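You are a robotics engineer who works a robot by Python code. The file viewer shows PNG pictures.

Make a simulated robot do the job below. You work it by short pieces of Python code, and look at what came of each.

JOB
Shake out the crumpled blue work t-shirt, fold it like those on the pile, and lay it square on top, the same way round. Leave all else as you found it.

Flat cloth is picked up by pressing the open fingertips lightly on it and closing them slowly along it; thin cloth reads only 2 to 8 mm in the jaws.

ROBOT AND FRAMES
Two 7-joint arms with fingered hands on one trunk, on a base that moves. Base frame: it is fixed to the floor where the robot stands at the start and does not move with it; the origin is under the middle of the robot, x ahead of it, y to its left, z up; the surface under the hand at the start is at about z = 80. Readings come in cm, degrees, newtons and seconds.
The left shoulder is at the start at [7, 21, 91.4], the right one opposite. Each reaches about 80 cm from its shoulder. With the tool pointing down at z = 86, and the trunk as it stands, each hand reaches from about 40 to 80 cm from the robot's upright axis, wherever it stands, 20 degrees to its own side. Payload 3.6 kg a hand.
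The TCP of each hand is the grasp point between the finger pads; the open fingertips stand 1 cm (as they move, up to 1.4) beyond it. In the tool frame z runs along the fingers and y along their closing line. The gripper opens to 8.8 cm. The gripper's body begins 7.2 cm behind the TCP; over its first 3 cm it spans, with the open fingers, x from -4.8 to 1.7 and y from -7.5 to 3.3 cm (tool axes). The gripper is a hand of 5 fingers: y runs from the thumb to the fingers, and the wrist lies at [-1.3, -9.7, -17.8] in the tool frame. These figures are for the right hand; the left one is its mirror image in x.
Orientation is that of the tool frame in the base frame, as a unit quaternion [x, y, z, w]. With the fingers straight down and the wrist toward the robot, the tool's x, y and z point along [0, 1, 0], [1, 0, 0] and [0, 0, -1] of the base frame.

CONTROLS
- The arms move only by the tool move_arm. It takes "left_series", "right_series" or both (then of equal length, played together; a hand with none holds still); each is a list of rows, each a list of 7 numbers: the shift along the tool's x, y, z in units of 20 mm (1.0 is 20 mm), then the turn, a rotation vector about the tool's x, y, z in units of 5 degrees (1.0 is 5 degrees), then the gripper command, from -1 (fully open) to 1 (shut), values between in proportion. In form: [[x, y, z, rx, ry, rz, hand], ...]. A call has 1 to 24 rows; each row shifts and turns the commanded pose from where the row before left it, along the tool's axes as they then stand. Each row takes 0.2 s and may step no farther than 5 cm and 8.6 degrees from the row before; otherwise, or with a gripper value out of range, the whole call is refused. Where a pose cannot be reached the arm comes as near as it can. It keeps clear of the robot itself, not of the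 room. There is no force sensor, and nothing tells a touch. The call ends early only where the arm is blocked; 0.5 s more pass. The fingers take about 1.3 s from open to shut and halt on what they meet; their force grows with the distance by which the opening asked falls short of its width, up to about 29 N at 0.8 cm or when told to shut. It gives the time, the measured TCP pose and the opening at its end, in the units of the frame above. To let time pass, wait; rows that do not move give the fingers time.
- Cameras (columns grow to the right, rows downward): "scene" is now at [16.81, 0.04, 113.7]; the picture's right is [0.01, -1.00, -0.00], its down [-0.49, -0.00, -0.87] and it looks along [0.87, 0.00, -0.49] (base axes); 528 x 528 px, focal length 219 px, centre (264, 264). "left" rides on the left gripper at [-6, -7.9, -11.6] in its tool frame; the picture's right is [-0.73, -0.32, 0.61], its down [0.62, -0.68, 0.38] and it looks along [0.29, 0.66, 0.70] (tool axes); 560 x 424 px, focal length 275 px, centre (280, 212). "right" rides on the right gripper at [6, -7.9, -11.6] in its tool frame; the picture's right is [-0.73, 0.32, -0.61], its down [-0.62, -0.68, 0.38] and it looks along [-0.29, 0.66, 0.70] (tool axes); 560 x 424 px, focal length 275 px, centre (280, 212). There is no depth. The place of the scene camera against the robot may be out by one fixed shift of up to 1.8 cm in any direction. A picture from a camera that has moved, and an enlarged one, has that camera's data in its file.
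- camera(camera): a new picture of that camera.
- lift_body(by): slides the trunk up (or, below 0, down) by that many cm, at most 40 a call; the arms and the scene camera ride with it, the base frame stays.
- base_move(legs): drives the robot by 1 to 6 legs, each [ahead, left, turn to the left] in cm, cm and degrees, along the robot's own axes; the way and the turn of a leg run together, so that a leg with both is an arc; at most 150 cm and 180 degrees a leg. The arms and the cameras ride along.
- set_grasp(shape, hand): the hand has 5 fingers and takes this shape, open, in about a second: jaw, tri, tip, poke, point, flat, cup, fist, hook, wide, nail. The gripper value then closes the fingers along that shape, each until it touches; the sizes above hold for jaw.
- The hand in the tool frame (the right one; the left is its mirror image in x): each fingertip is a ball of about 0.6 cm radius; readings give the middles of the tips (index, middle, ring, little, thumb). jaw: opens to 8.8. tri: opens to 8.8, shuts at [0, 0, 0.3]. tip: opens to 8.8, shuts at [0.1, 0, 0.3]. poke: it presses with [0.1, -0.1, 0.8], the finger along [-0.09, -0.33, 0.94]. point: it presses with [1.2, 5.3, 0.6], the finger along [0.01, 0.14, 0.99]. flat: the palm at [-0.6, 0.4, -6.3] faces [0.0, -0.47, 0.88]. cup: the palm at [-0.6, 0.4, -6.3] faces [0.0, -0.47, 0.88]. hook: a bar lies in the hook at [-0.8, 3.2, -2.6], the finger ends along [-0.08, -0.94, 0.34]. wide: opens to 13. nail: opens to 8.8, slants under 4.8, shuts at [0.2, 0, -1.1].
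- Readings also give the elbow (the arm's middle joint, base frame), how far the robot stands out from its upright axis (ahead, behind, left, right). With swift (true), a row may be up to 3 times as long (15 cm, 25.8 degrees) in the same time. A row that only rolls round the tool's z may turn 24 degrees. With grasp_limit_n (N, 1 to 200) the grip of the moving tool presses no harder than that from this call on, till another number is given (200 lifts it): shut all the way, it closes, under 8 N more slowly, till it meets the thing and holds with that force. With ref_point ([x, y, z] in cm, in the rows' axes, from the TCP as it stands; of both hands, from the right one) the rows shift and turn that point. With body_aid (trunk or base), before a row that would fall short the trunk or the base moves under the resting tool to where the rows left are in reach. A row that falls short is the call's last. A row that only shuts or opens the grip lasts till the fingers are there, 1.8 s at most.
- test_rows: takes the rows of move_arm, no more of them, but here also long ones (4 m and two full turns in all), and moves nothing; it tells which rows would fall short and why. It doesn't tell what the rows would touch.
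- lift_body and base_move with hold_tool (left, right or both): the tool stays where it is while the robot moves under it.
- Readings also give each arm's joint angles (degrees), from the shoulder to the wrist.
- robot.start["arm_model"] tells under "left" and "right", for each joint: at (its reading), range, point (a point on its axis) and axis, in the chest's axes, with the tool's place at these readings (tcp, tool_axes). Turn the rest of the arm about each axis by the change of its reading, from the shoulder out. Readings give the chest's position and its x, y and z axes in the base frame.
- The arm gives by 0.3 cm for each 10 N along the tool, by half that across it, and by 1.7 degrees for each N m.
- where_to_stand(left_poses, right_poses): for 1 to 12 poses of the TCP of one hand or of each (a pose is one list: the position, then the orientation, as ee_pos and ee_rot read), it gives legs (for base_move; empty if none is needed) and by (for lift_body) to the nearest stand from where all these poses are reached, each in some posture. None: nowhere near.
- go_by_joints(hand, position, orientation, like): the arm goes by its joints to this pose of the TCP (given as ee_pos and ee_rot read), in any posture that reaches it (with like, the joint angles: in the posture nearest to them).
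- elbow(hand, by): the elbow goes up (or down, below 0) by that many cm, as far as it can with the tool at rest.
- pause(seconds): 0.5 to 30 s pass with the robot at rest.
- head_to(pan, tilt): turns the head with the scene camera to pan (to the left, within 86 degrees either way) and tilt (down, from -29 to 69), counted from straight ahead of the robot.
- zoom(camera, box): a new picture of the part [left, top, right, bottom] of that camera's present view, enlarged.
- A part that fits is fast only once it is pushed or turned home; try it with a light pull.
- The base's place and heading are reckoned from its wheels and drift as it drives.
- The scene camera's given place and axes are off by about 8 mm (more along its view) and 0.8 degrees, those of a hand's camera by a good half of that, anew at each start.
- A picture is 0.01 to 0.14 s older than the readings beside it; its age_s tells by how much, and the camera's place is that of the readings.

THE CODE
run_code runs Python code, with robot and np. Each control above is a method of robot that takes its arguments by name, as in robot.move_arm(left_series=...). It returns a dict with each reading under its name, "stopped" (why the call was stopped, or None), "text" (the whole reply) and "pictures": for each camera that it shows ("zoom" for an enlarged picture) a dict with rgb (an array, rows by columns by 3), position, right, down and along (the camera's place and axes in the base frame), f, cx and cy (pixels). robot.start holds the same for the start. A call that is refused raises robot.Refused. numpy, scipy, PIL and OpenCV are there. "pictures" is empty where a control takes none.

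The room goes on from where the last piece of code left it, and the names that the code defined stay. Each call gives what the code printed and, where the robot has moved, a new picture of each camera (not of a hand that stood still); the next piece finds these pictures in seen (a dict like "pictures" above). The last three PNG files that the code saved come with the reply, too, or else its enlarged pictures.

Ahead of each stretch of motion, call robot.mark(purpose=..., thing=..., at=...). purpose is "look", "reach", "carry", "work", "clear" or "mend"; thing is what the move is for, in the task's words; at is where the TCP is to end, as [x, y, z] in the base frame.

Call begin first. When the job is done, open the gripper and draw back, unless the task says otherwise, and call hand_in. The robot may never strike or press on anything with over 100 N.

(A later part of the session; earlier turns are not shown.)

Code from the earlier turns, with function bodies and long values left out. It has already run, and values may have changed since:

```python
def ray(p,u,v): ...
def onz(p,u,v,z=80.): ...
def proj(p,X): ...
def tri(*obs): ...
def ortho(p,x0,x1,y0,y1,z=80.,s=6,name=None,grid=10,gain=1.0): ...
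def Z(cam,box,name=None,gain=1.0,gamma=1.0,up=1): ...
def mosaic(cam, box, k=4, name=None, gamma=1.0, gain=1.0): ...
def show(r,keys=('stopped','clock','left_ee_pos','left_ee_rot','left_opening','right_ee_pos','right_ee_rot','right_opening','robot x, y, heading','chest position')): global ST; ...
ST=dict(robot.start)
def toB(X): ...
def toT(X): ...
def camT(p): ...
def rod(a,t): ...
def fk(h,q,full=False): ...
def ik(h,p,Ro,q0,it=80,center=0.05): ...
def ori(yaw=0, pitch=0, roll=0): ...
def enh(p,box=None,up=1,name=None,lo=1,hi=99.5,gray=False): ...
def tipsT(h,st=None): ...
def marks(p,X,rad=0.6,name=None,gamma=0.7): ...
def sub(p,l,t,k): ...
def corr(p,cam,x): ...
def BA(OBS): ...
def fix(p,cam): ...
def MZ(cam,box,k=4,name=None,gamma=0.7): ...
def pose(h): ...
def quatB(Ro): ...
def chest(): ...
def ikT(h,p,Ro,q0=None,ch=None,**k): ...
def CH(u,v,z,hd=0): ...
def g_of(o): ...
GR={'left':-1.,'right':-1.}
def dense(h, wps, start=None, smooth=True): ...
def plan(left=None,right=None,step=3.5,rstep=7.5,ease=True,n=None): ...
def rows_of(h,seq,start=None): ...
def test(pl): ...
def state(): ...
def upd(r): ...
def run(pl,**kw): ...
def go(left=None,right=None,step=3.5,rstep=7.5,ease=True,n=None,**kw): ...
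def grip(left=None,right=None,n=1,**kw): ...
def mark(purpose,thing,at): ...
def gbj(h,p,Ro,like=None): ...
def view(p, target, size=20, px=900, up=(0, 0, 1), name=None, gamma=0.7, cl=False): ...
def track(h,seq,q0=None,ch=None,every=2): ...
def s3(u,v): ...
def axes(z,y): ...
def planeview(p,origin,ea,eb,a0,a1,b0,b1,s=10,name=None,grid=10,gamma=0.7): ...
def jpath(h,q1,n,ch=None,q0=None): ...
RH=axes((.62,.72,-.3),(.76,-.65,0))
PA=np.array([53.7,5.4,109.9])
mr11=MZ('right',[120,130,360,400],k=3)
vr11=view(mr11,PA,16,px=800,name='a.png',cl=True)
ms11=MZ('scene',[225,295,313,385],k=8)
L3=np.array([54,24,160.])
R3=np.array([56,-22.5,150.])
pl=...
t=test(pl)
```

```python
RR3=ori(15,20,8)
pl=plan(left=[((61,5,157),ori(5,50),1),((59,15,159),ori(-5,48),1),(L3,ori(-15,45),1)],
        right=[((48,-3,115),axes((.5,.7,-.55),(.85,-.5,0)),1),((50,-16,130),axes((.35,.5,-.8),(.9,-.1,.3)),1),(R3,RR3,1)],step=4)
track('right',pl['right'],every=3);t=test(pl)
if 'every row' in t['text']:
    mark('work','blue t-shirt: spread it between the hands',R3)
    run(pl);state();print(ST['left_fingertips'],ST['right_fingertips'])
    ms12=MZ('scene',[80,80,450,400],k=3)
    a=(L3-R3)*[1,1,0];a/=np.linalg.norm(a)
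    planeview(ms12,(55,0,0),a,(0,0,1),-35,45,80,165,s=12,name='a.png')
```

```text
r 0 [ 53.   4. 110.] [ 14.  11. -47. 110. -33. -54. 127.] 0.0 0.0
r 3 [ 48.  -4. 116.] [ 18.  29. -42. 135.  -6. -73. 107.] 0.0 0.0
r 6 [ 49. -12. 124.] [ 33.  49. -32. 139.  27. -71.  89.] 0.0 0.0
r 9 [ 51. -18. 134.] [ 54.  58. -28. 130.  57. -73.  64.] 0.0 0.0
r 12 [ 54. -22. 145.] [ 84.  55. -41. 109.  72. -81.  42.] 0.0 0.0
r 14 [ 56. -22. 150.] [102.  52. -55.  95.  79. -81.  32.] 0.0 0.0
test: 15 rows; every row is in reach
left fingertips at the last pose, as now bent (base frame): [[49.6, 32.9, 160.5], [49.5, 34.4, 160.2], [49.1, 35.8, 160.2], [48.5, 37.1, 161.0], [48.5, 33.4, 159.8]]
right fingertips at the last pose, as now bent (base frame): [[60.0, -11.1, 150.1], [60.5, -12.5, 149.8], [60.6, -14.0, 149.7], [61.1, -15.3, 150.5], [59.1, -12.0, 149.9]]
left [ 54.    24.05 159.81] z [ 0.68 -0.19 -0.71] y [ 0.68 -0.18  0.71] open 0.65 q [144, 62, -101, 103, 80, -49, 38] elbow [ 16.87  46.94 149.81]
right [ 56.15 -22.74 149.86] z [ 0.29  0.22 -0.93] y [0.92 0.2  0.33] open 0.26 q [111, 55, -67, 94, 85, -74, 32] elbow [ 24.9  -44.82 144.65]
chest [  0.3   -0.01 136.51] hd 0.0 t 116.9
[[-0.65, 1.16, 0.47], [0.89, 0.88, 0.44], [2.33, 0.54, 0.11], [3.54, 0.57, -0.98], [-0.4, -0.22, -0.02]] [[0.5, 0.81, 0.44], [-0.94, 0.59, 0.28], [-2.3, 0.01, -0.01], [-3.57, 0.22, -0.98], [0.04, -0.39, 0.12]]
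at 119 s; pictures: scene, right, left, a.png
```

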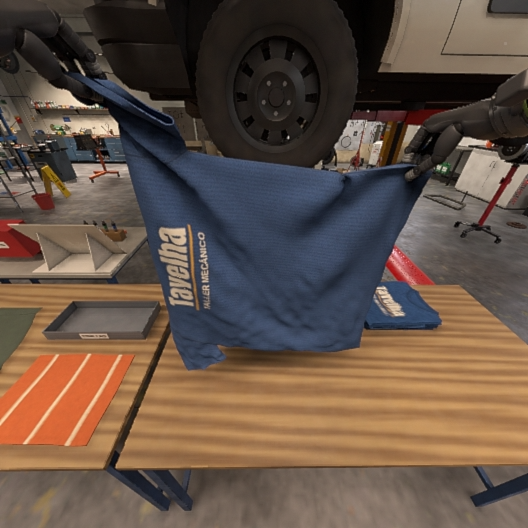

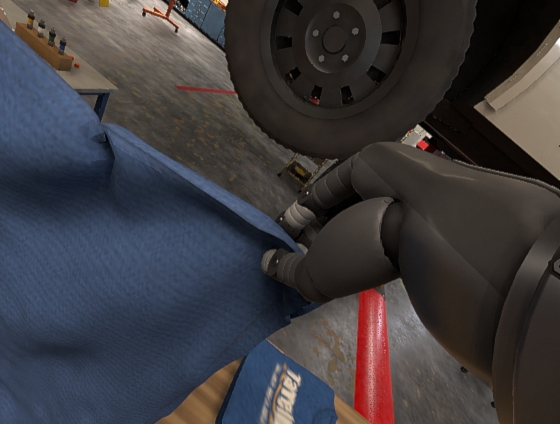

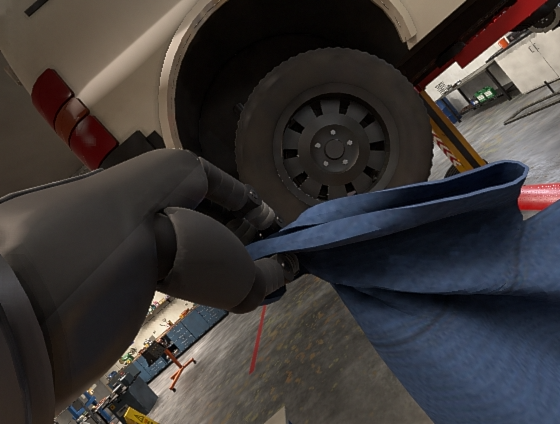

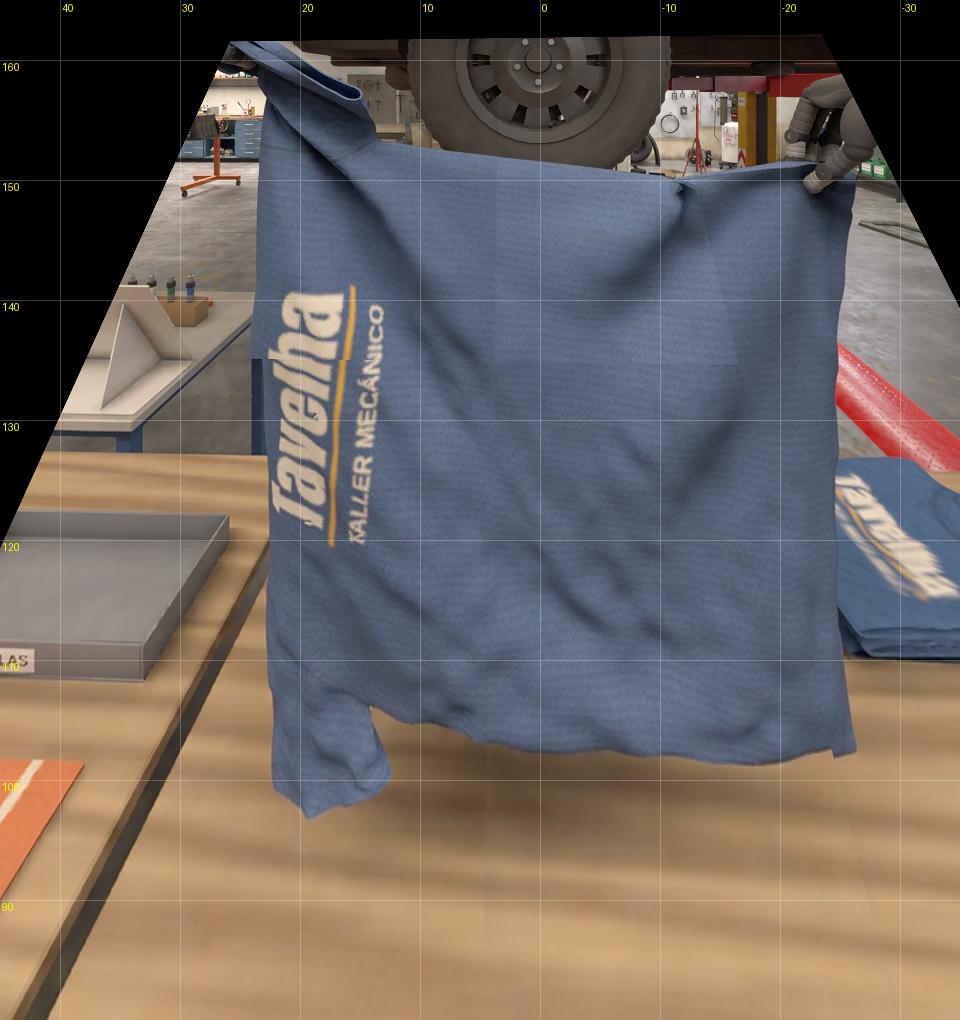

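```python
L4=np.array([56,24.5,155.]);R4=np.array([56,-23,160.]);RL4=ori(5,55);RR4=ori(15,38,5)
pl=plan(left=[(L4,RL4,1)],right=[(R4,RR4,1)],step=3.5)
for d in [(4,0,2),(8,0,3),(2,0,0),(-3,0,-1),(-1,0,0),(0,0,0)]:
    pl['left'].append((L4+d,RL4,1));pl['right'].append((R4+d,RR4,1))
t=test(pl)
if 'every row' in t['text']:
    mark('work','blue t-shirt: shake it out',L4)
    run(pl,swift=True);state();print(ST['left_fingertips'],ST['right_fingertips'])
    robot.pause(seconds=0.8)
    ms12=MZ('scene',[80,60,450,400],k=2)
    planeview(ms12,(56,0,0),(0,1,0),(0,0,1),-35,45,80,165,s=11,name='a.png')
```

```text
test: 11 rows; every row is in reach
left fingertips at the last pose, as now bent (base frame): [[51.5, 34.1, 155.8], [51.0, 35.5, 155.6], [50.1, 36.7, 155.4], [49.0, 37.6, 156.1], [50.4, 34.1, 154.9]]
right fingertips at the last pose, as now bent (base frame): [[59.9, -11.5, 160.3], [60.3, -12.8, 160.2], [60.3, -14.3, 159.9], [60.5, -15.8, 160.7], [59.0, -12.3, 159.8]]
right off by [ 0.39 -0.12 -0.05]
left [ 56.19  24.45 155.03] z [ 0.82  0.07 -0.57] y [0.57 0.05 0.82] open 0.65 q [139, 61, -105, 118, 38, -63, 75] elbow [ 19.08  46.54 149.  ]
right [ 56.39 -23.12 159.95] z [ 0.58  0.22 -0.78] y [0.77 0.15 0.62] open 0.26 q [119, 54, -68, 92, 77, -66, 33] elbow [ 23.76 -44.55 147.18]
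chest [  0.35  -0.04 136.49] hd 0.0 t 126.4
[[-0.65, 1.16, 0.47], [0.89, 0.88, 0.44], [2.33, 0.54, 0.11], [3.54, 0.57, -0.98], [-0.2, -0.08, 0.09]] [[0.5, 0.81, 0.44], [-0.89, 0.5, 0.28], [-2.3, 0.01, -0.01], [-3.57, 0.22, -0.98], [0.04, -0.39, 0.12]]
at 128 s; pictures: scene, right, left, a.png
```

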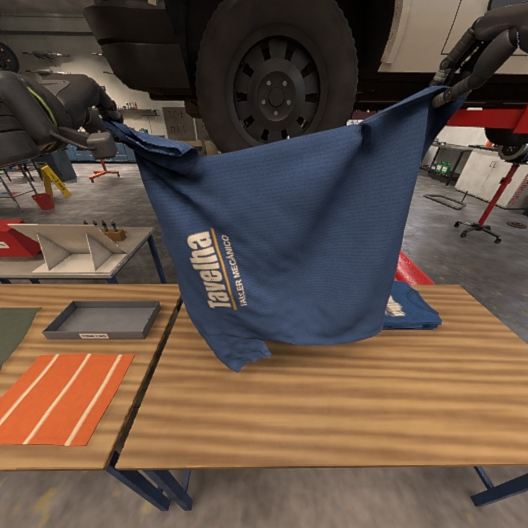

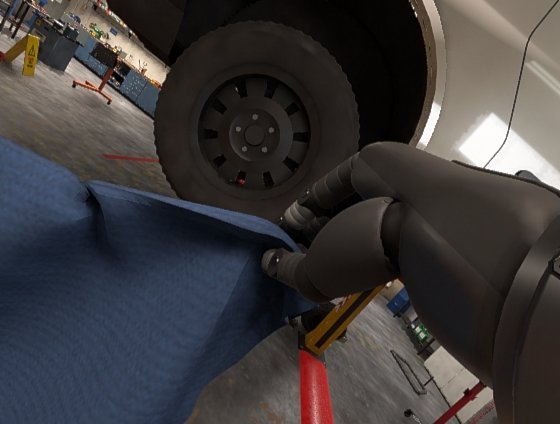

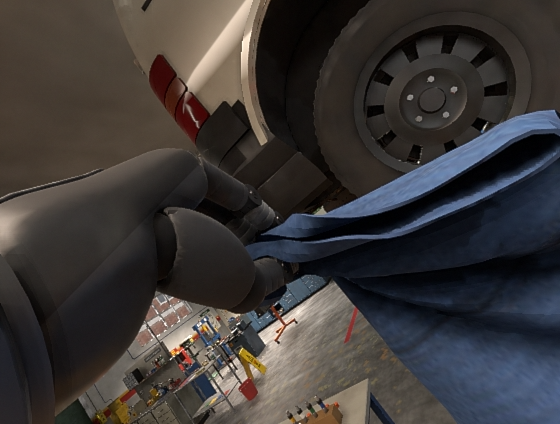

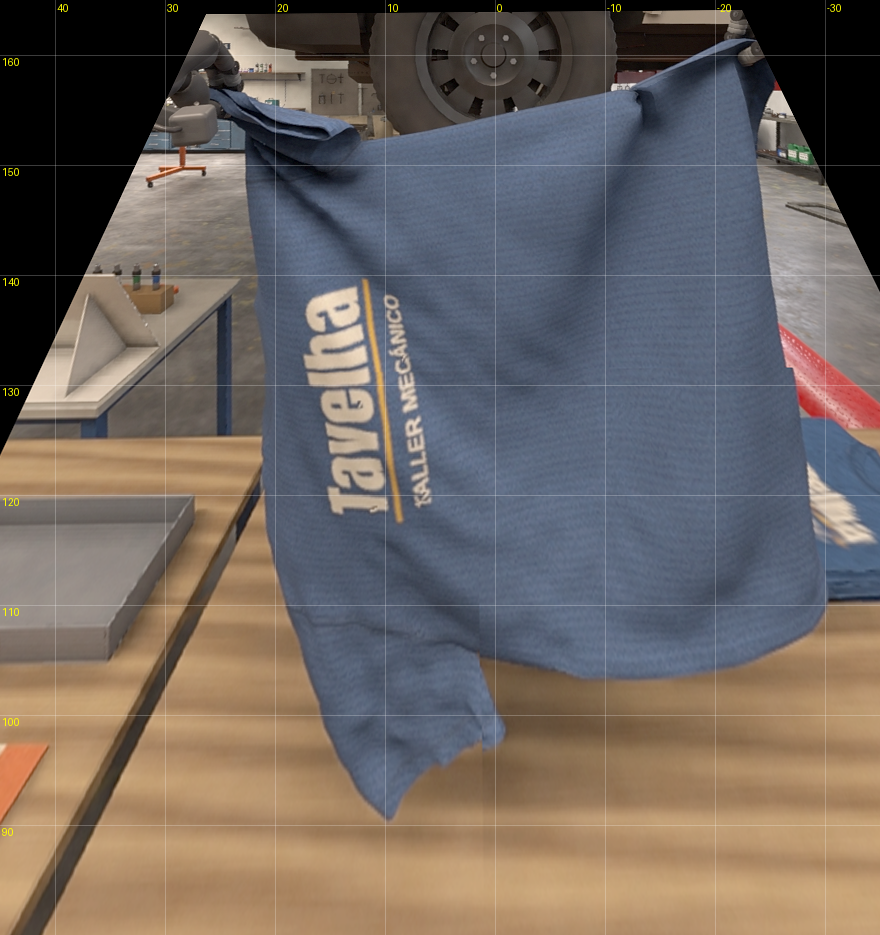

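```python
c=CH(20,-5,136.5)
def chk(h,wps,c,q0=None):
    q=np.array(q0 if q0 is not None else ST[h+'_joint angles'])
    for p,Ro in wps:
        q,ep,er=ikT(h,p,Ro,q,c,it=40);print(h[0],p,q.round(0),round(ep,1),round(er,1))
chk('left',[((100,23,151),ori(0,50)),((85,21,137),ori(0,40)),((65,18,118),ori(0,30)),((52,16,106),ori(0,20))],c)
chk('right',[((100,-24.5,150),ori(10,45)),((85,-26,131),ori(10,40)),((65,-28,108),ori(10,35)),((52,-30,95),ori(10,25))],c)
c=CH(2,-5,136.5)
chk('left',[((52,16,106),ori(0,20)),((40,14,93),ori(0,10)),((31,13,84),ori(0,0))],c,[40,40,-70,120,20,-60,70])
chk('right',[((52,-30,95),ori(10,25)),((41,-33,84),ori(10,15))],c,[40,40,-70,120,20,-60,70])
```

```text
l (100, 23, 151) [108.  31. -89.  48.  55. -27.  37.] 0.0 0.0
l (85, 21, 137) [ 95.  60. -82. 106.  32. -52.  65.] 0.0 0.0
l (65, 18, 118) [ 70.  77. -91. 144.   4. -66.  89.] 1.3 1.2
l (52, 16, 106) [ 33.  73. -97. 144. -37. -74. 104.] 3.5 4.9
r (100, -24.5, 150) [102.  23. -71.  44.  62. -35.  16.] 0.0 0.0
r (85, -26, 131) [ 77.  57. -70. 107.  26. -45.  60.] 0.0 0.0
r (65, -28, 108) [ 28.  76. -70. 133. -31. -49.  99.] 0.0 0.0
r (52, -30, 95) [ -1.  75. -70. 127. -56. -52. 114.] 0.0 0.0
l (52, 16, 106) [ 35.  59. -62. 125.   2. -63.  75.] 0.0 0.0
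l (40, 14, 93) [ 10.  55. -62. 124. -15. -63.  81.] 0.0 0.0
l (31, 13, 84) [ -5.  48. -60. 115. -20. -58.  81.] 0.0 0.0
r (52, -30, 95) [ 16.  58. -55. 105. -23. -31.  85.] 0.0 0.0
r (41, -33, 84) [ -4.  56. -49.  98. -37. -25.  93.] 0.0 0.0
at 128 s; pictures: none, as the robot has not moved
```

```python
def bmove(legs,**k):
    t0=ST['clock'];r=upd(robot.base_move(legs=legs,**k));print('base',toT([*ST['robot x, y, heading'][:2],0])[:2],'dt',round(ST['clock']-t0,1),r['text'][-200:] if r.get('stopped') else '');return r
mark('work','blue t-shirt: lay it flat on the table',(100,23,151))
bmove([[20,-5,0]]);state()
```

```text
base [20.54 -5.09] dt 4.6 
left [ 76.55  19.28 155.04] z [ 0.82  0.07 -0.57] y [0.57 0.05 0.82] open 0.65 q [139, 61, -105, 118, 38, -63, 75] elbow [ 39.32  41.72 149.42]
right [ 76.67 -28.25 160.04] z [ 0.58  0.22 -0.78] y [0.77 0.15 0.62] open 0.26 q [119, 54, -68, 92, 77, -66, 33] elbow [ 44.31 -49.19 147.27]
chest [ 20.6   -5.   136.42] hd 0.0 t 131.0
at 131 s; pictures: scene, right, left
```

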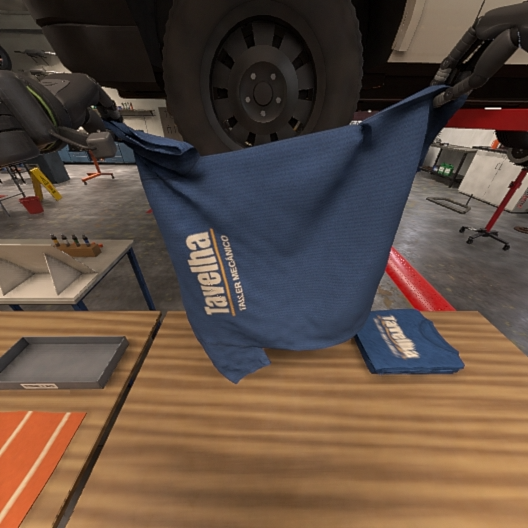

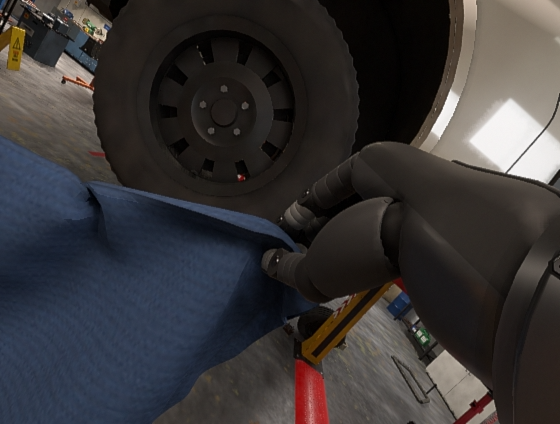

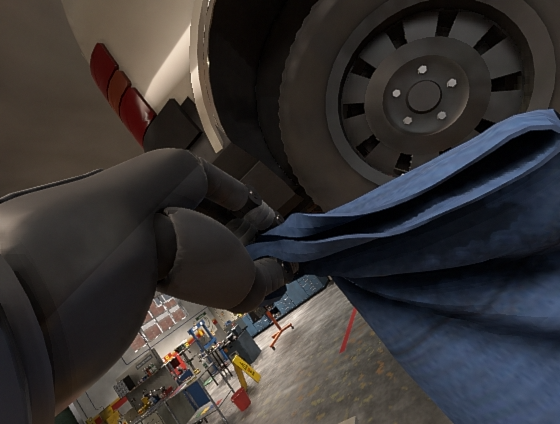

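```python
pl=plan(left=[((92,22,155),ori(0,52),1),((100,23,151),ori(0,50),1),((98,23,144),ori(0,46),1),((87,22,135),ori(0,38),1),((73,21,122),ori(-5,25),1)],
        right=[((92,-25.5,159),ori(12,45),1),((100,-24.5,154),ori(10,48),1),((98,-24.5,145),ori(10,45),1),((87,-25.3,133),ori(10,38),1),((73,-26,116),ori(12,28),1)],step=3.5)
print(np.round([np.linalg.norm(a[0]-b[0]) for a,b in zip(pl['left'],pl['right'])],1))
t=test(pl)
if 'every row' in t['text']:
    mark('work','blue t-shirt: lay it flat on the table',(73,21,122))
    run(pl);state();print(ST['left_fingertips'],ST['right_fingertips'])
```

```text
[47.8 47.8 47.7 47.7 47.7 47.6 47.6 47.6 47.5 47.5 47.5 47.5 47.4 47.4
 47.3 47.3 47.3 47.3 47.3 47.3 47.4 47.4]
test: 22 rows; every row is in reach
left fingertips at the last pose, as now bent (base frame): [[69.0, 33.7, 122.3], [68.5, 35.1, 122.1], [67.9, 36.5, 122.2], [67.4, 37.6, 123.3], [67.6, 33.9, 122.1]]
right fingertips at the last pose, as now bent (base frame): [[76.8, -11.4, 116.1], [77.0, -12.8, 116.1], [77.0, -14.3, 116.1], [77.3, -15.6, 117.1], [75.8, -12.2, 115.8]]
right off by [-0.45  0.01  0.09]
left [ 72.78  20.89 122.12] z [ 0.42 -0.04 -0.9 ] y [ 0.9  -0.08  0.43] open 0.62 q [112, 76, -118, 131, 28, -49, 77] elbow [ 37.08  45.26 138.49]
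right [ 72.55 -25.99 116.09] z [ 0.46  0.1  -0.88] y [0.86 0.18 0.47] open 0.26 q [65, 71, -82, 130, 11, -48, 76] elbow [ 38.8  -54.07 131.54]
chest [ 20.68  -5.02 136.15] hd 0.0 t 141.1
[[-0.57, 1.21, 0.42], [0.89, 0.88, 0.44], [2.33, 0.54, 0.11], [3.54, 0.57, -0.98], [-0.18, -0.18, 0.06]] [[0.5, 0.81, 0.44], [-0.87, 0.7, 0.34], [-2.3, 0.01, -0.01], [-3.57, 0.22, -0.98], [0.04, -0.39, 0.12]]
at 141 s; pictures: scene, right, left
```

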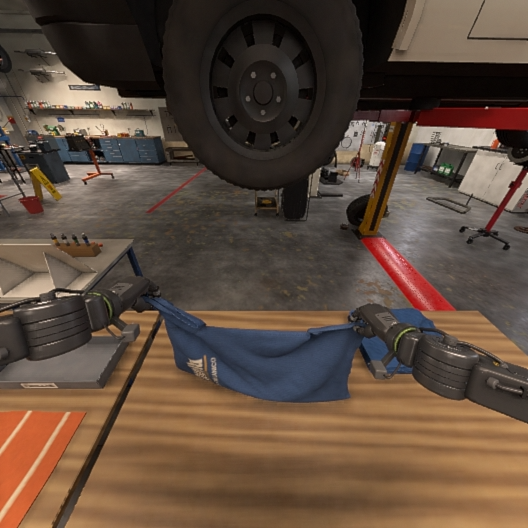

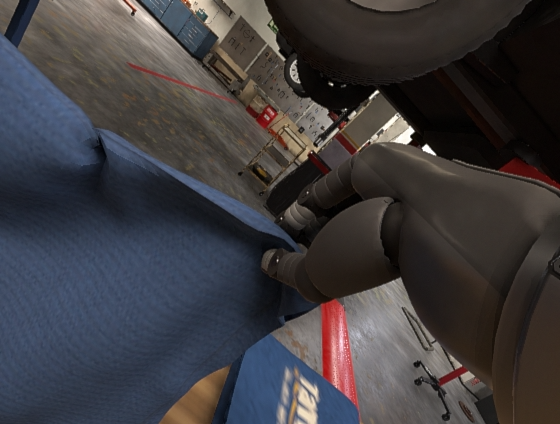

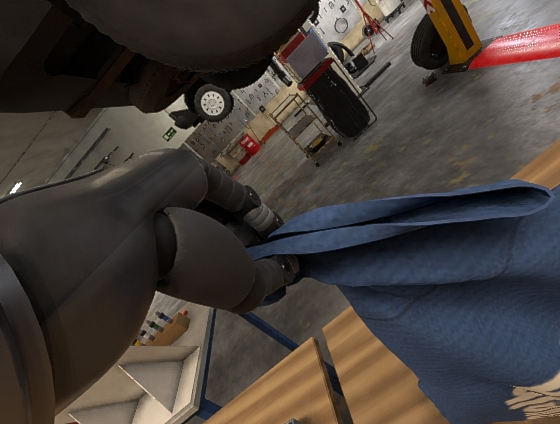

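```python
bmove([[-20,0,0]],hold_tool='both');state()
upd(robot.head_to(pan=0,tilt=58))
pl=plan(left=[((60,19.5,110),ori(-5,20),1),((46,17,98),ori(-5,12),1),((37,15,90),ori(-5,8),1)],
        right=[((61,-27.5,103),ori(10,25),1),((48,-29.8,90),ori(8,25),1),((41,-32,84.5),ori(5,25),1)],step=3)
print(np.round([np.linalg.norm(a[0]-b[0]) for a,b in zip(pl['left'],pl['right'])],1))
t=test(pl)
if 'every row' in t['text']:
    mark('work','blue t-shirt: lay it flat on the table',(37,15,90))
    run(pl);state();print(ST['left_fingertips'],ST['right_fingertips'])
    ms13=MZ('scene',[100,150,430,400],k=3); ortho(ms13,25,112,-50,50,z=80.8,s=11,name='a.png',gain=1.5)
```

```text
base [ 0.41 -5.27] dt 6.0 
left [ 72.89  20.77 121.96] z [ 0.42 -0.04 -0.91] y [ 0.9  -0.08  0.42] open 0.62 q [104, 45, -117, 80, 46, -27, 66] elbow [ 30.08  35.73 141.11]
right [ 72.34 -26.33 115.99] z [ 0.46  0.1  -0.88] y [0.86 0.18 0.47] open 0.26 q [76, 44, -85, 79, 33, -29, 54] elbow [ 30.31 -45.27 130.85]
chest [  0.82  -5.   136.46] hd -0.2 t 147.1
[47.6 47.5 47.5 47.5 47.5 47.5 47.5 47.5 47.5 47.6 47.6 47.6 47.5 47.5
 47.5 47.5 47.5 47.5]
test: 18 rows; every row is in reach
left fingertips at the last pose, as now bent (base frame): [[34.9, 21.2, 89.7], [34.4, 22.5, 89.6], [33.8, 23.9, 89.9], [33.7, 25.1, 91.0], [33.4, 21.3, 89.9]]
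right fingertips at the last pose, as now bent (base frame): [[47.1, -22.9, 84.4], [47.2, -24.3, 84.4], [47.0, -25.8, 84.5], [47.1, -27.1, 85.5], [46.0, -23.6, 84.2]]
left [36.98 14.89 89.9 ] z [ 0.14 -0.02 -0.99] y [ 0.99 -0.08  0.14] open 0.59 q [56, 56, -121, 120, -17, -62, 111] elbow [ 22.72  40.12 124.46]
right [ 41.23 -31.83  84.55] z [ 0.42  0.04 -0.91] y [0.9  0.08 0.42] open 0.26 q [6, 55, -65, 95, -58, -39, 119] elbow [ 10.26 -49.81 117.17]
chest [  0.46  -5.05 136.44] hd -0.2 t 153.3
[[-0.57, 1.21, 0.42], [0.87, 0.78, 0.29], [2.33, 0.54, 0.11], [3.54, 0.57, -0.98], [-0.18, -0.18, 0.06]] [[0.5, 0.81, 0.44], [-0.87, 0.7, 0.34], [-2.3, 0.01, -0.01], [-3.57, 0.22, -0.98], [0.04, -0.39, 0.12]]
at 153 s; pictures: scene, right, left, a.png
```

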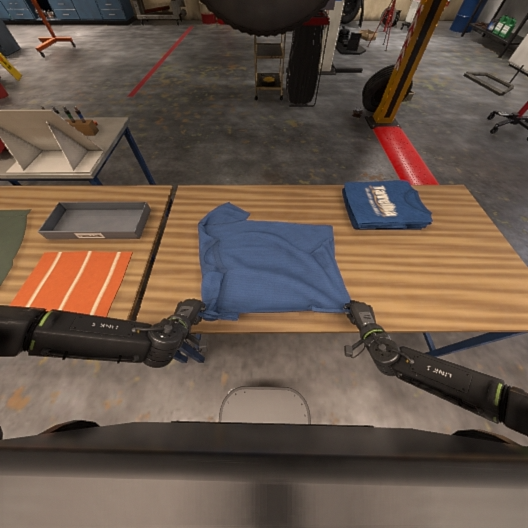

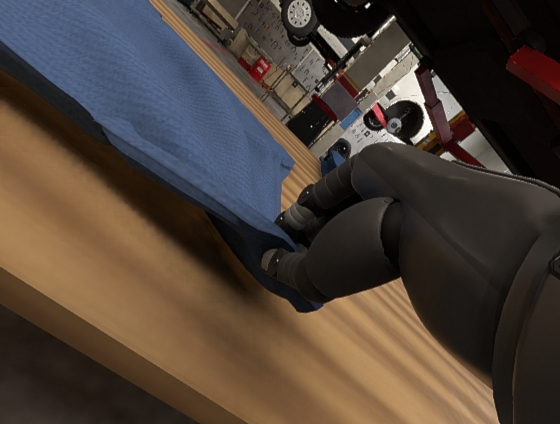

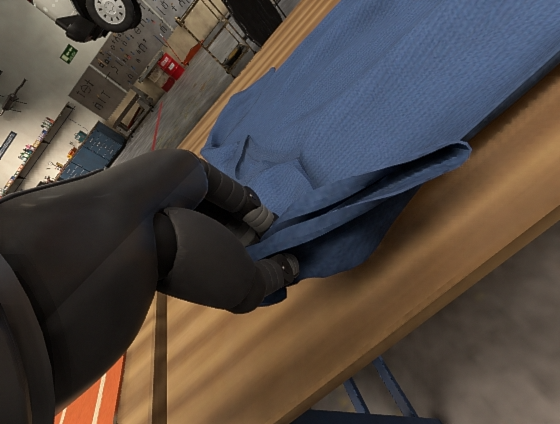

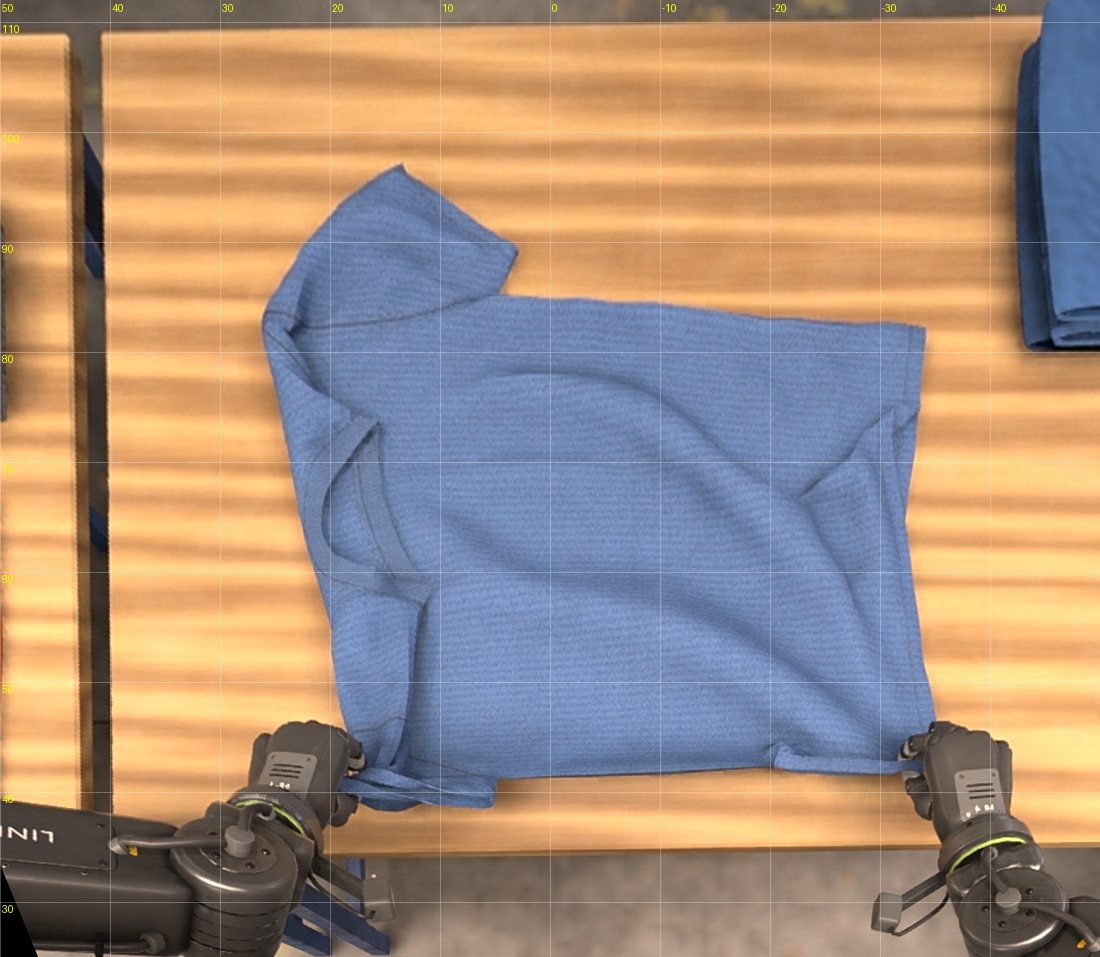

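```python
Lr=np.array([28.5,14.3,83.]);RLr=ori(5,5)
pl=plan(left=[((32,14.6,86),ori(0,6),1),(Lr,RLr,1)],right=[((38.5,-32,83),ori(5,22),1),((36.7,-32.3,82.3),ori(5,20),1)],step=2)
t=test(pl)
if 'every row' in t['text']:
    mark('work','blue t-shirt: lay it flat on the table',Lr)
    run(pl)
    seq=[(Lr,RLr,0.3),(Lr,RLr,-0.2),(Lr+(0,.3,.5),RLr,-0.3)]
    GR['left']=-0.3
    mark('clear','sleeve of the blue t-shirt',(36,27,97))
    seq+=plan(left=[(Lr+(0,4,6),ori(0,5),-0.3),((36,27,97),ori(-35,5),-0.3)],step=3)['left']
    run({'left':seq});state()
    ms13=MZ('scene',[150,180,400,380],k=4); ortho(ms13,25,105,-45,42,z=80.8,s=12,name='a.png',gain=1.4)
```

```text
test: 7 rows; every row is in reach
left fingertips at the last pose, as now bent (base frame): [[26.7, 19.3, 82.7], [25.9, 20.5, 82.8], [25.2, 21.8, 82.9], [24.9, 22.9, 84.0], [25.2, 19.2, 83.0]]
right fingertips at the last pose, as now bent (base frame): [[42.7, -24.2, 82.1], [42.9, -25.6, 82.1], [42.6, -27.1, 82.2], [42.8, -28.4, 83.2], [41.7, -24.9, 82.0]]
left [36.12 27.04 96.83] z [ 0.07 -0.06 -1.  ] y [ 0.81 -0.58  0.09] open 5.97 q [67, 88, -116, 118, 32, -7, 33] elbow [ 10.29  46.64 133.88]
right [ 36.52 -32.29  82.27] z [ 0.35  0.03 -0.94] y [0.93 0.08 0.35] open 0.27 q [3, 56, -68, 96, -57, -41, 120] elbow [  9.61 -50.48 117.23]
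chest [  0.43  -5.04 136.33] hd -0.2 t 159.1
at 159 s; pictures: scene, right, left, a.png
```

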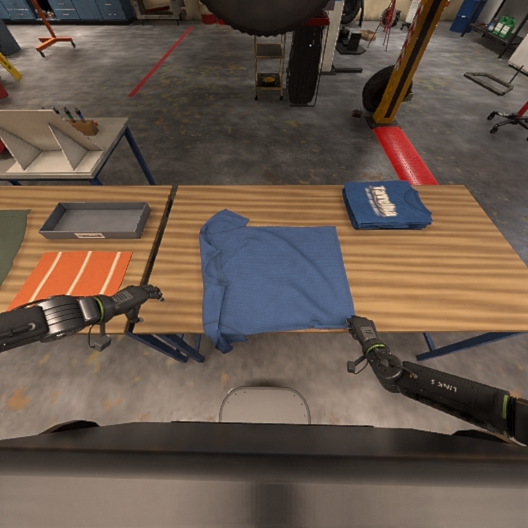

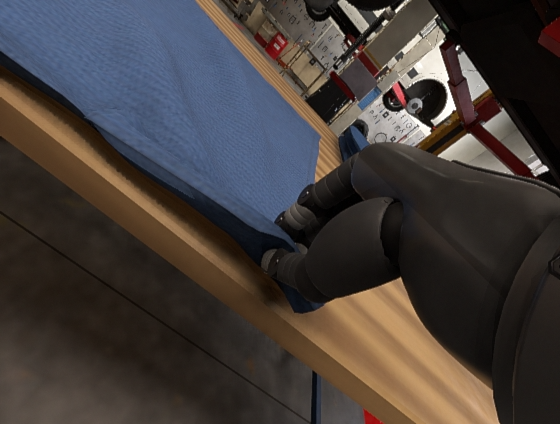

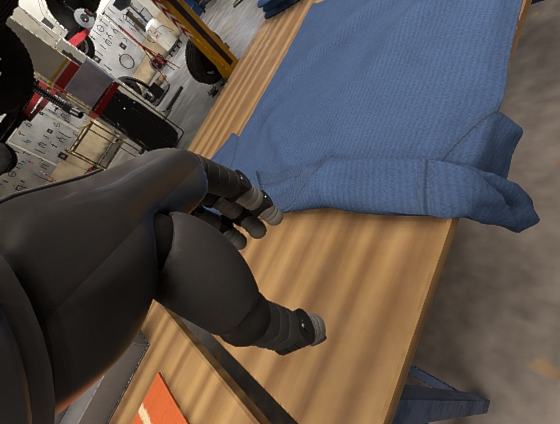

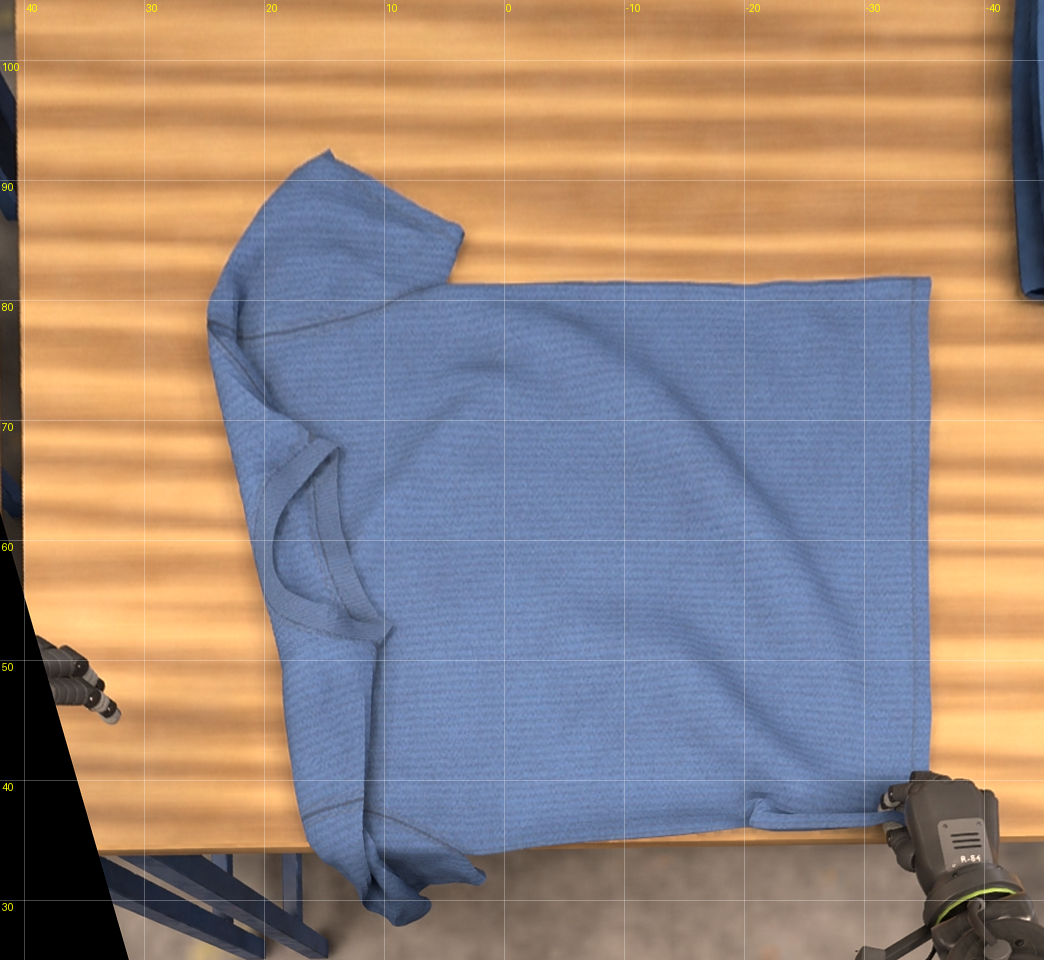

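```python
ml14=MZ('left',[200,80,560,260],k=4); enh(ml14,name='a.png')
ms14=MZ('scene',[190,235,250,360],k=9); enh(ms14,name='b.png')
```

```text
at 159 s; pictures: a.png, b.png
```

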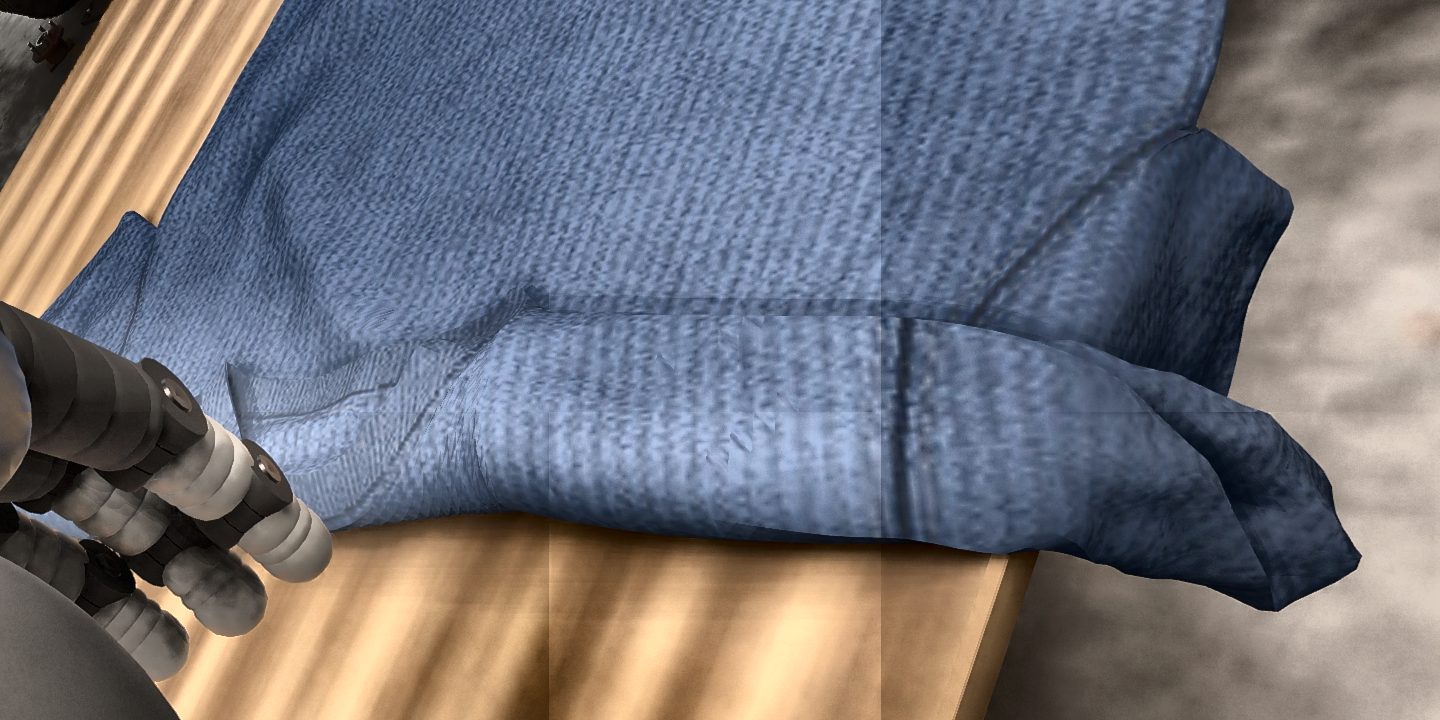

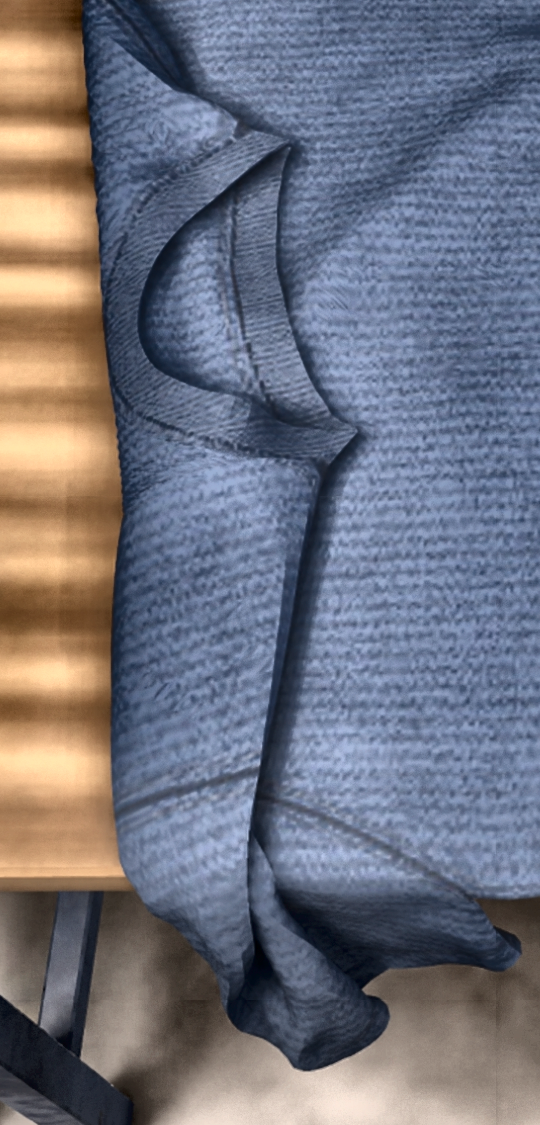

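```python
for a,b in [((905,317),(260,768)),((530,288),(359,432)),((978,318),(275,797)),((1197,127),(478,897)),((905,520),(125,808)),((228,364),(290,148)),((1293,203),(520,950)),((1360,558),(305,1070)),((1275,610),(232,1018))]:
    print(tri((ml14,*a),(ms14,*b)))
RLs=ori(-82,0);PS=np.array([47.5,12.6,82.2])
pl=plan(left=[((44,19,92),ori(-65,0),g_of(4.5)),(PS+(0,0,4),RLs,None)],step=3)
track('left',pl['left']);t=test(pl)
```

```text
(array([37.85, 11.24, 82.89]), [0.04, 0.04])
(array([52.59,  9.08, 80.9 ]), [0.27, 0.27])
(array([36.77, 10.68, 82.09]), [0.28, 0.28])
(array([34.09,  3.24, 79.72]), [0.03, 0.03])
(array([36.6 , 16.26, 81.77]), [0.1, 0.1])
(array([67.06, 13.59, 81.46]), [0.03, 0.03])
(array([33.02,  1.93, 74.84]), [0.35, 0.35])
(array([29.68, 10.55, 70.63]), [0.01, 0.01])
(array([30.95, 13.27, 72.77]), [0.24, 0.24])
l 0 [37. 26. 96.] [  73.   85. -120.  116.   47.   -8.   18.] 0.0 0.0
l 2 [41. 23. 95.] [  87.   69. -137.  107.  100.   -5.  -34.] 0.0 0.0
l 4 [44. 19. 92.] [  72.   60. -118.   95.  116.  -18.  -58.] 0.0 0.0
l 6 [46. 15. 89.] [  64.   50. -109.   83.  123.  -26.  -73.] 0.0 0.0
l 8 [47. 13. 86.] [  59.   41. -105.   72.  126.  -32.  -83.] 0.0 0.0
test: 9 rows; every row is in reach
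left fingertips at the last pose, as now bent (base frame): [[45.0, 17.8, 85.8], [46.4, 18.2, 85.8], [47.7, 18.7, 86.2], [48.8, 19.1, 87.2], [43.2, 24.6, 85.9]]
at 159 s; pictures: scene
```

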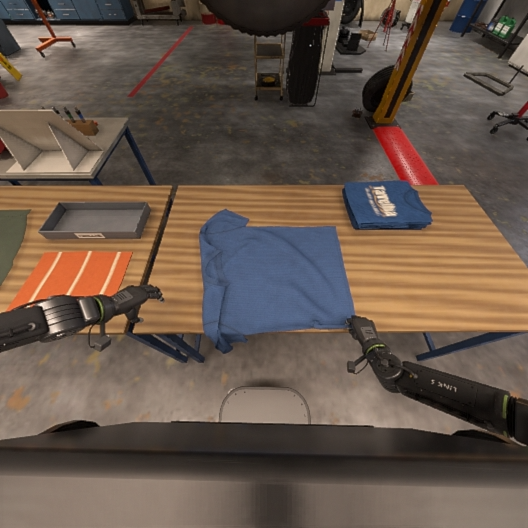

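```python
PS=np.array([47.3,12.1,82.15])
pl=plan(left=[((44,19,92),ori(-65,0),g_of(4.5)),(PS+(0,0,3.5),RLs,None),(PS,RLs,None)],step=3)
mark('reach','folded-over shoulder of the blue t-shirt',PS)
run(pl);state();print(tipsT('left'))
ml15=MZ('left',[200,130,480,380],k=3); vl15=view(ml15,PS,14,px=800,name='a.png')
```

```text
left [47.45 12.18 82.24] z [ 0. -0. -1.] y [ 0.15 -0.99  0.  ] open 4.45 q [52, 36, -100, 62, 128, -32, -89] elbow [ 27.97  31.83 119.97]
right [ 36.52 -32.34  82.24] z [ 0.35  0.03 -0.94] y [0.93 0.08 0.35] open 0.27 q [3, 56, -68, 96, -57, -41, 120] elbow [  9.42 -50.06 117.55]
chest [  0.41  -5.04 136.4 ] hd -0.2 t 161.9
[[47.38  9.2  81.85]
 [48.77  9.55 81.89]
 [50.14  9.58 82.3 ]
 [51.39  9.62 83.26]
 [47.   15.14 81.97]]
at 162 s; pictures: scene, left, a.png
```

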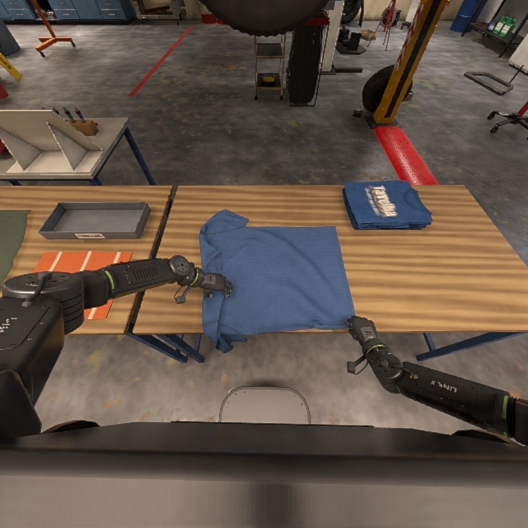

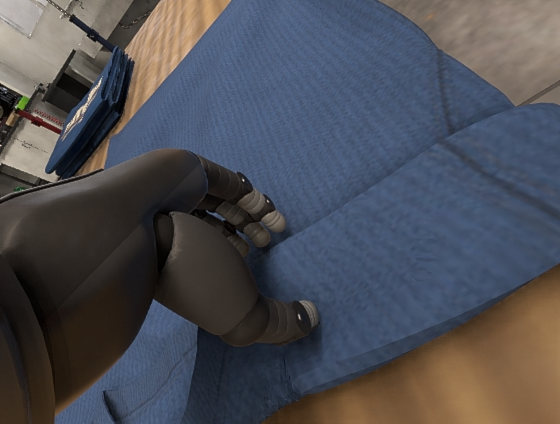

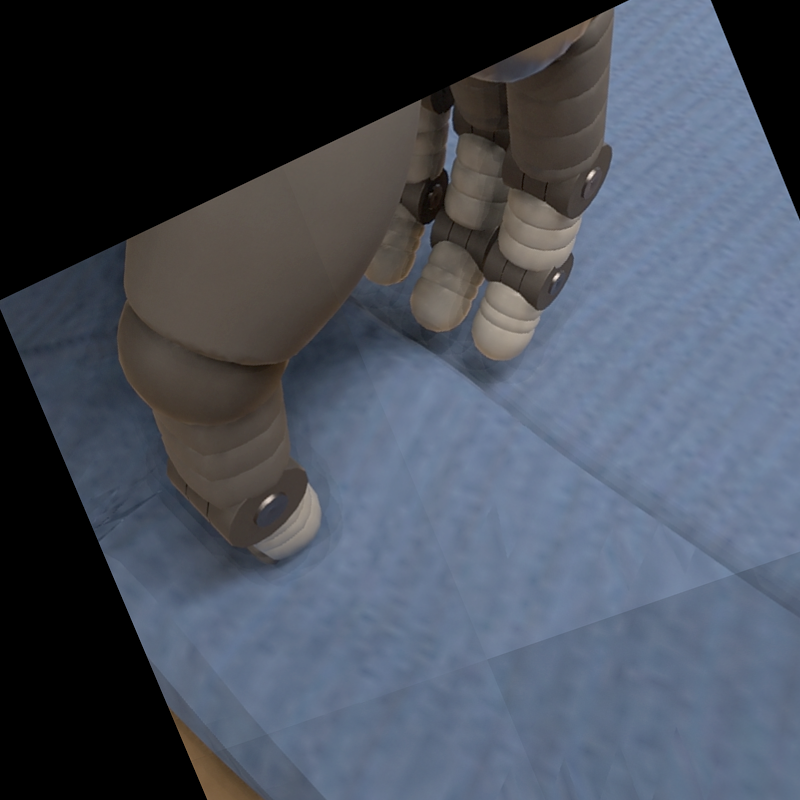

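```python
PS=np.array([47.3,12.1,81.75])
run({'left':[(PS,RLs,GR['left'])]+[(PS,RLs,g) for g in(0.2,0.4,0.6,0.8,1,1)]},grasp_limit_n=14);print(ST['left_opening'],ST['left_fingertips'])
mark('work','blue t-shirt: turn the shoulders out flat',(47.5,15.5,86.5))
go(left=[(PS+(0,.8,2.5),RLs,1),((47.3,15.5,86.5),RLs,1)],step=2);state()
ml15=MZ('left',[160,100,560,424],k=2,name='a.png')
```

```text
0.96 [[-0.42, 1.11, 0.3], [0.9, 1.04, 0.22], [2.39, 0.68, 0.04], [3.64, 0.77, -1.01], [-0.21, -0.27, -0.06]]
left [47.28 15.53 86.43] z [-0.01  0.   -1.  ] y [ 0.14 -0.99 -0.  ] open 0.85 q [57, 44, -100, 71, 125, -35, -85] elbow [ 27.23  35.39 122.95]
right [ 36.53 -32.33  82.25] z [ 0.35  0.03 -0.94] y [0.93 0.08 0.35] open 0.27 q [3, 56, -68, 96, -57, -41, 120] elbow [  9.2  -49.95 117.15]
chest [  0.41  -5.01 136.4 ] hd -0.2 t 166.0
at 166 s; pictures: scene, left, a.png
```

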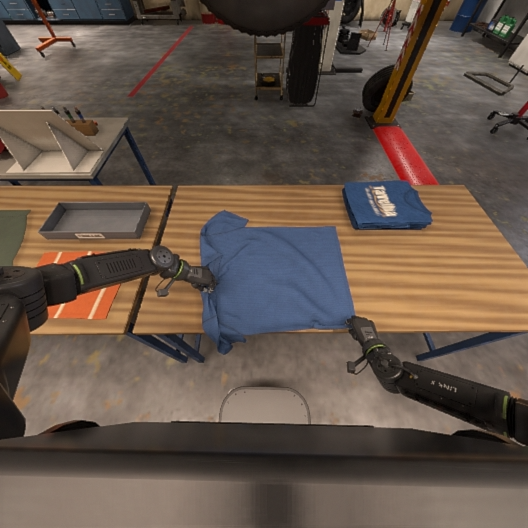

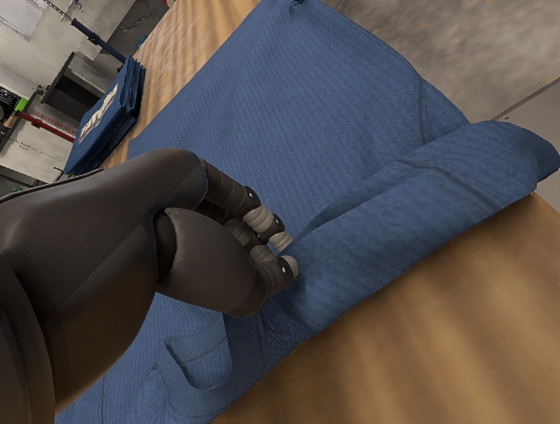

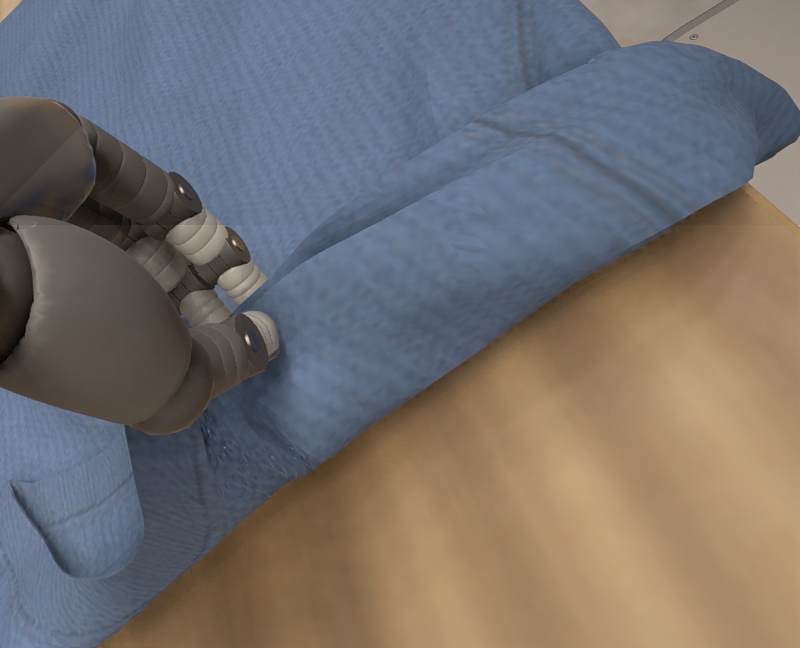

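```python
ms15=MZ('scene',[185,225,285,355],k=7); enh(ms15,name='a.png')
```

```text
at 166 s; pictures: a.png
```

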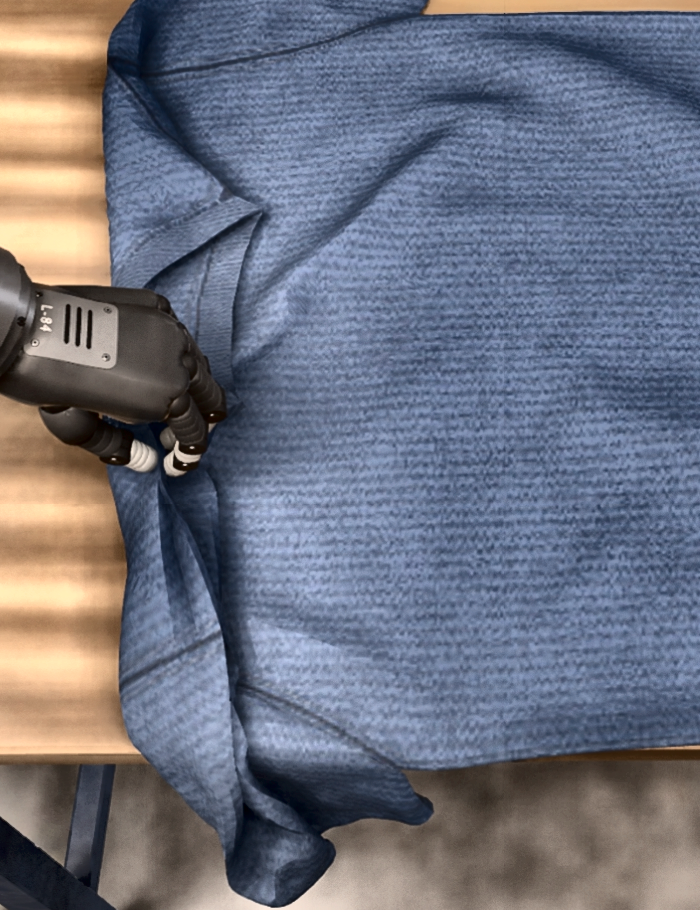

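```python
PE=np.array([46.8,26.2,82.6]);RLe=ori(-82,15)
mark('work','blue t-shirt: turn the shoulders out flat',PE)
go(left=[((47.2,19,88),ori(-82,5),1),((47,23.5,86.5),ori(-82,12),1),(PE,RLe,1)],step=2.2)
ms15=MZ('scene',[150,195,300,365],k=5); enh(ms15,name='a.png')
ml15=MZ('left',[160,100,560,424],k=2,name='b.png');print(ST['left_opening'])
```

```text
0.87
at 169 s; pictures: scene, left, a.png, b.png
```

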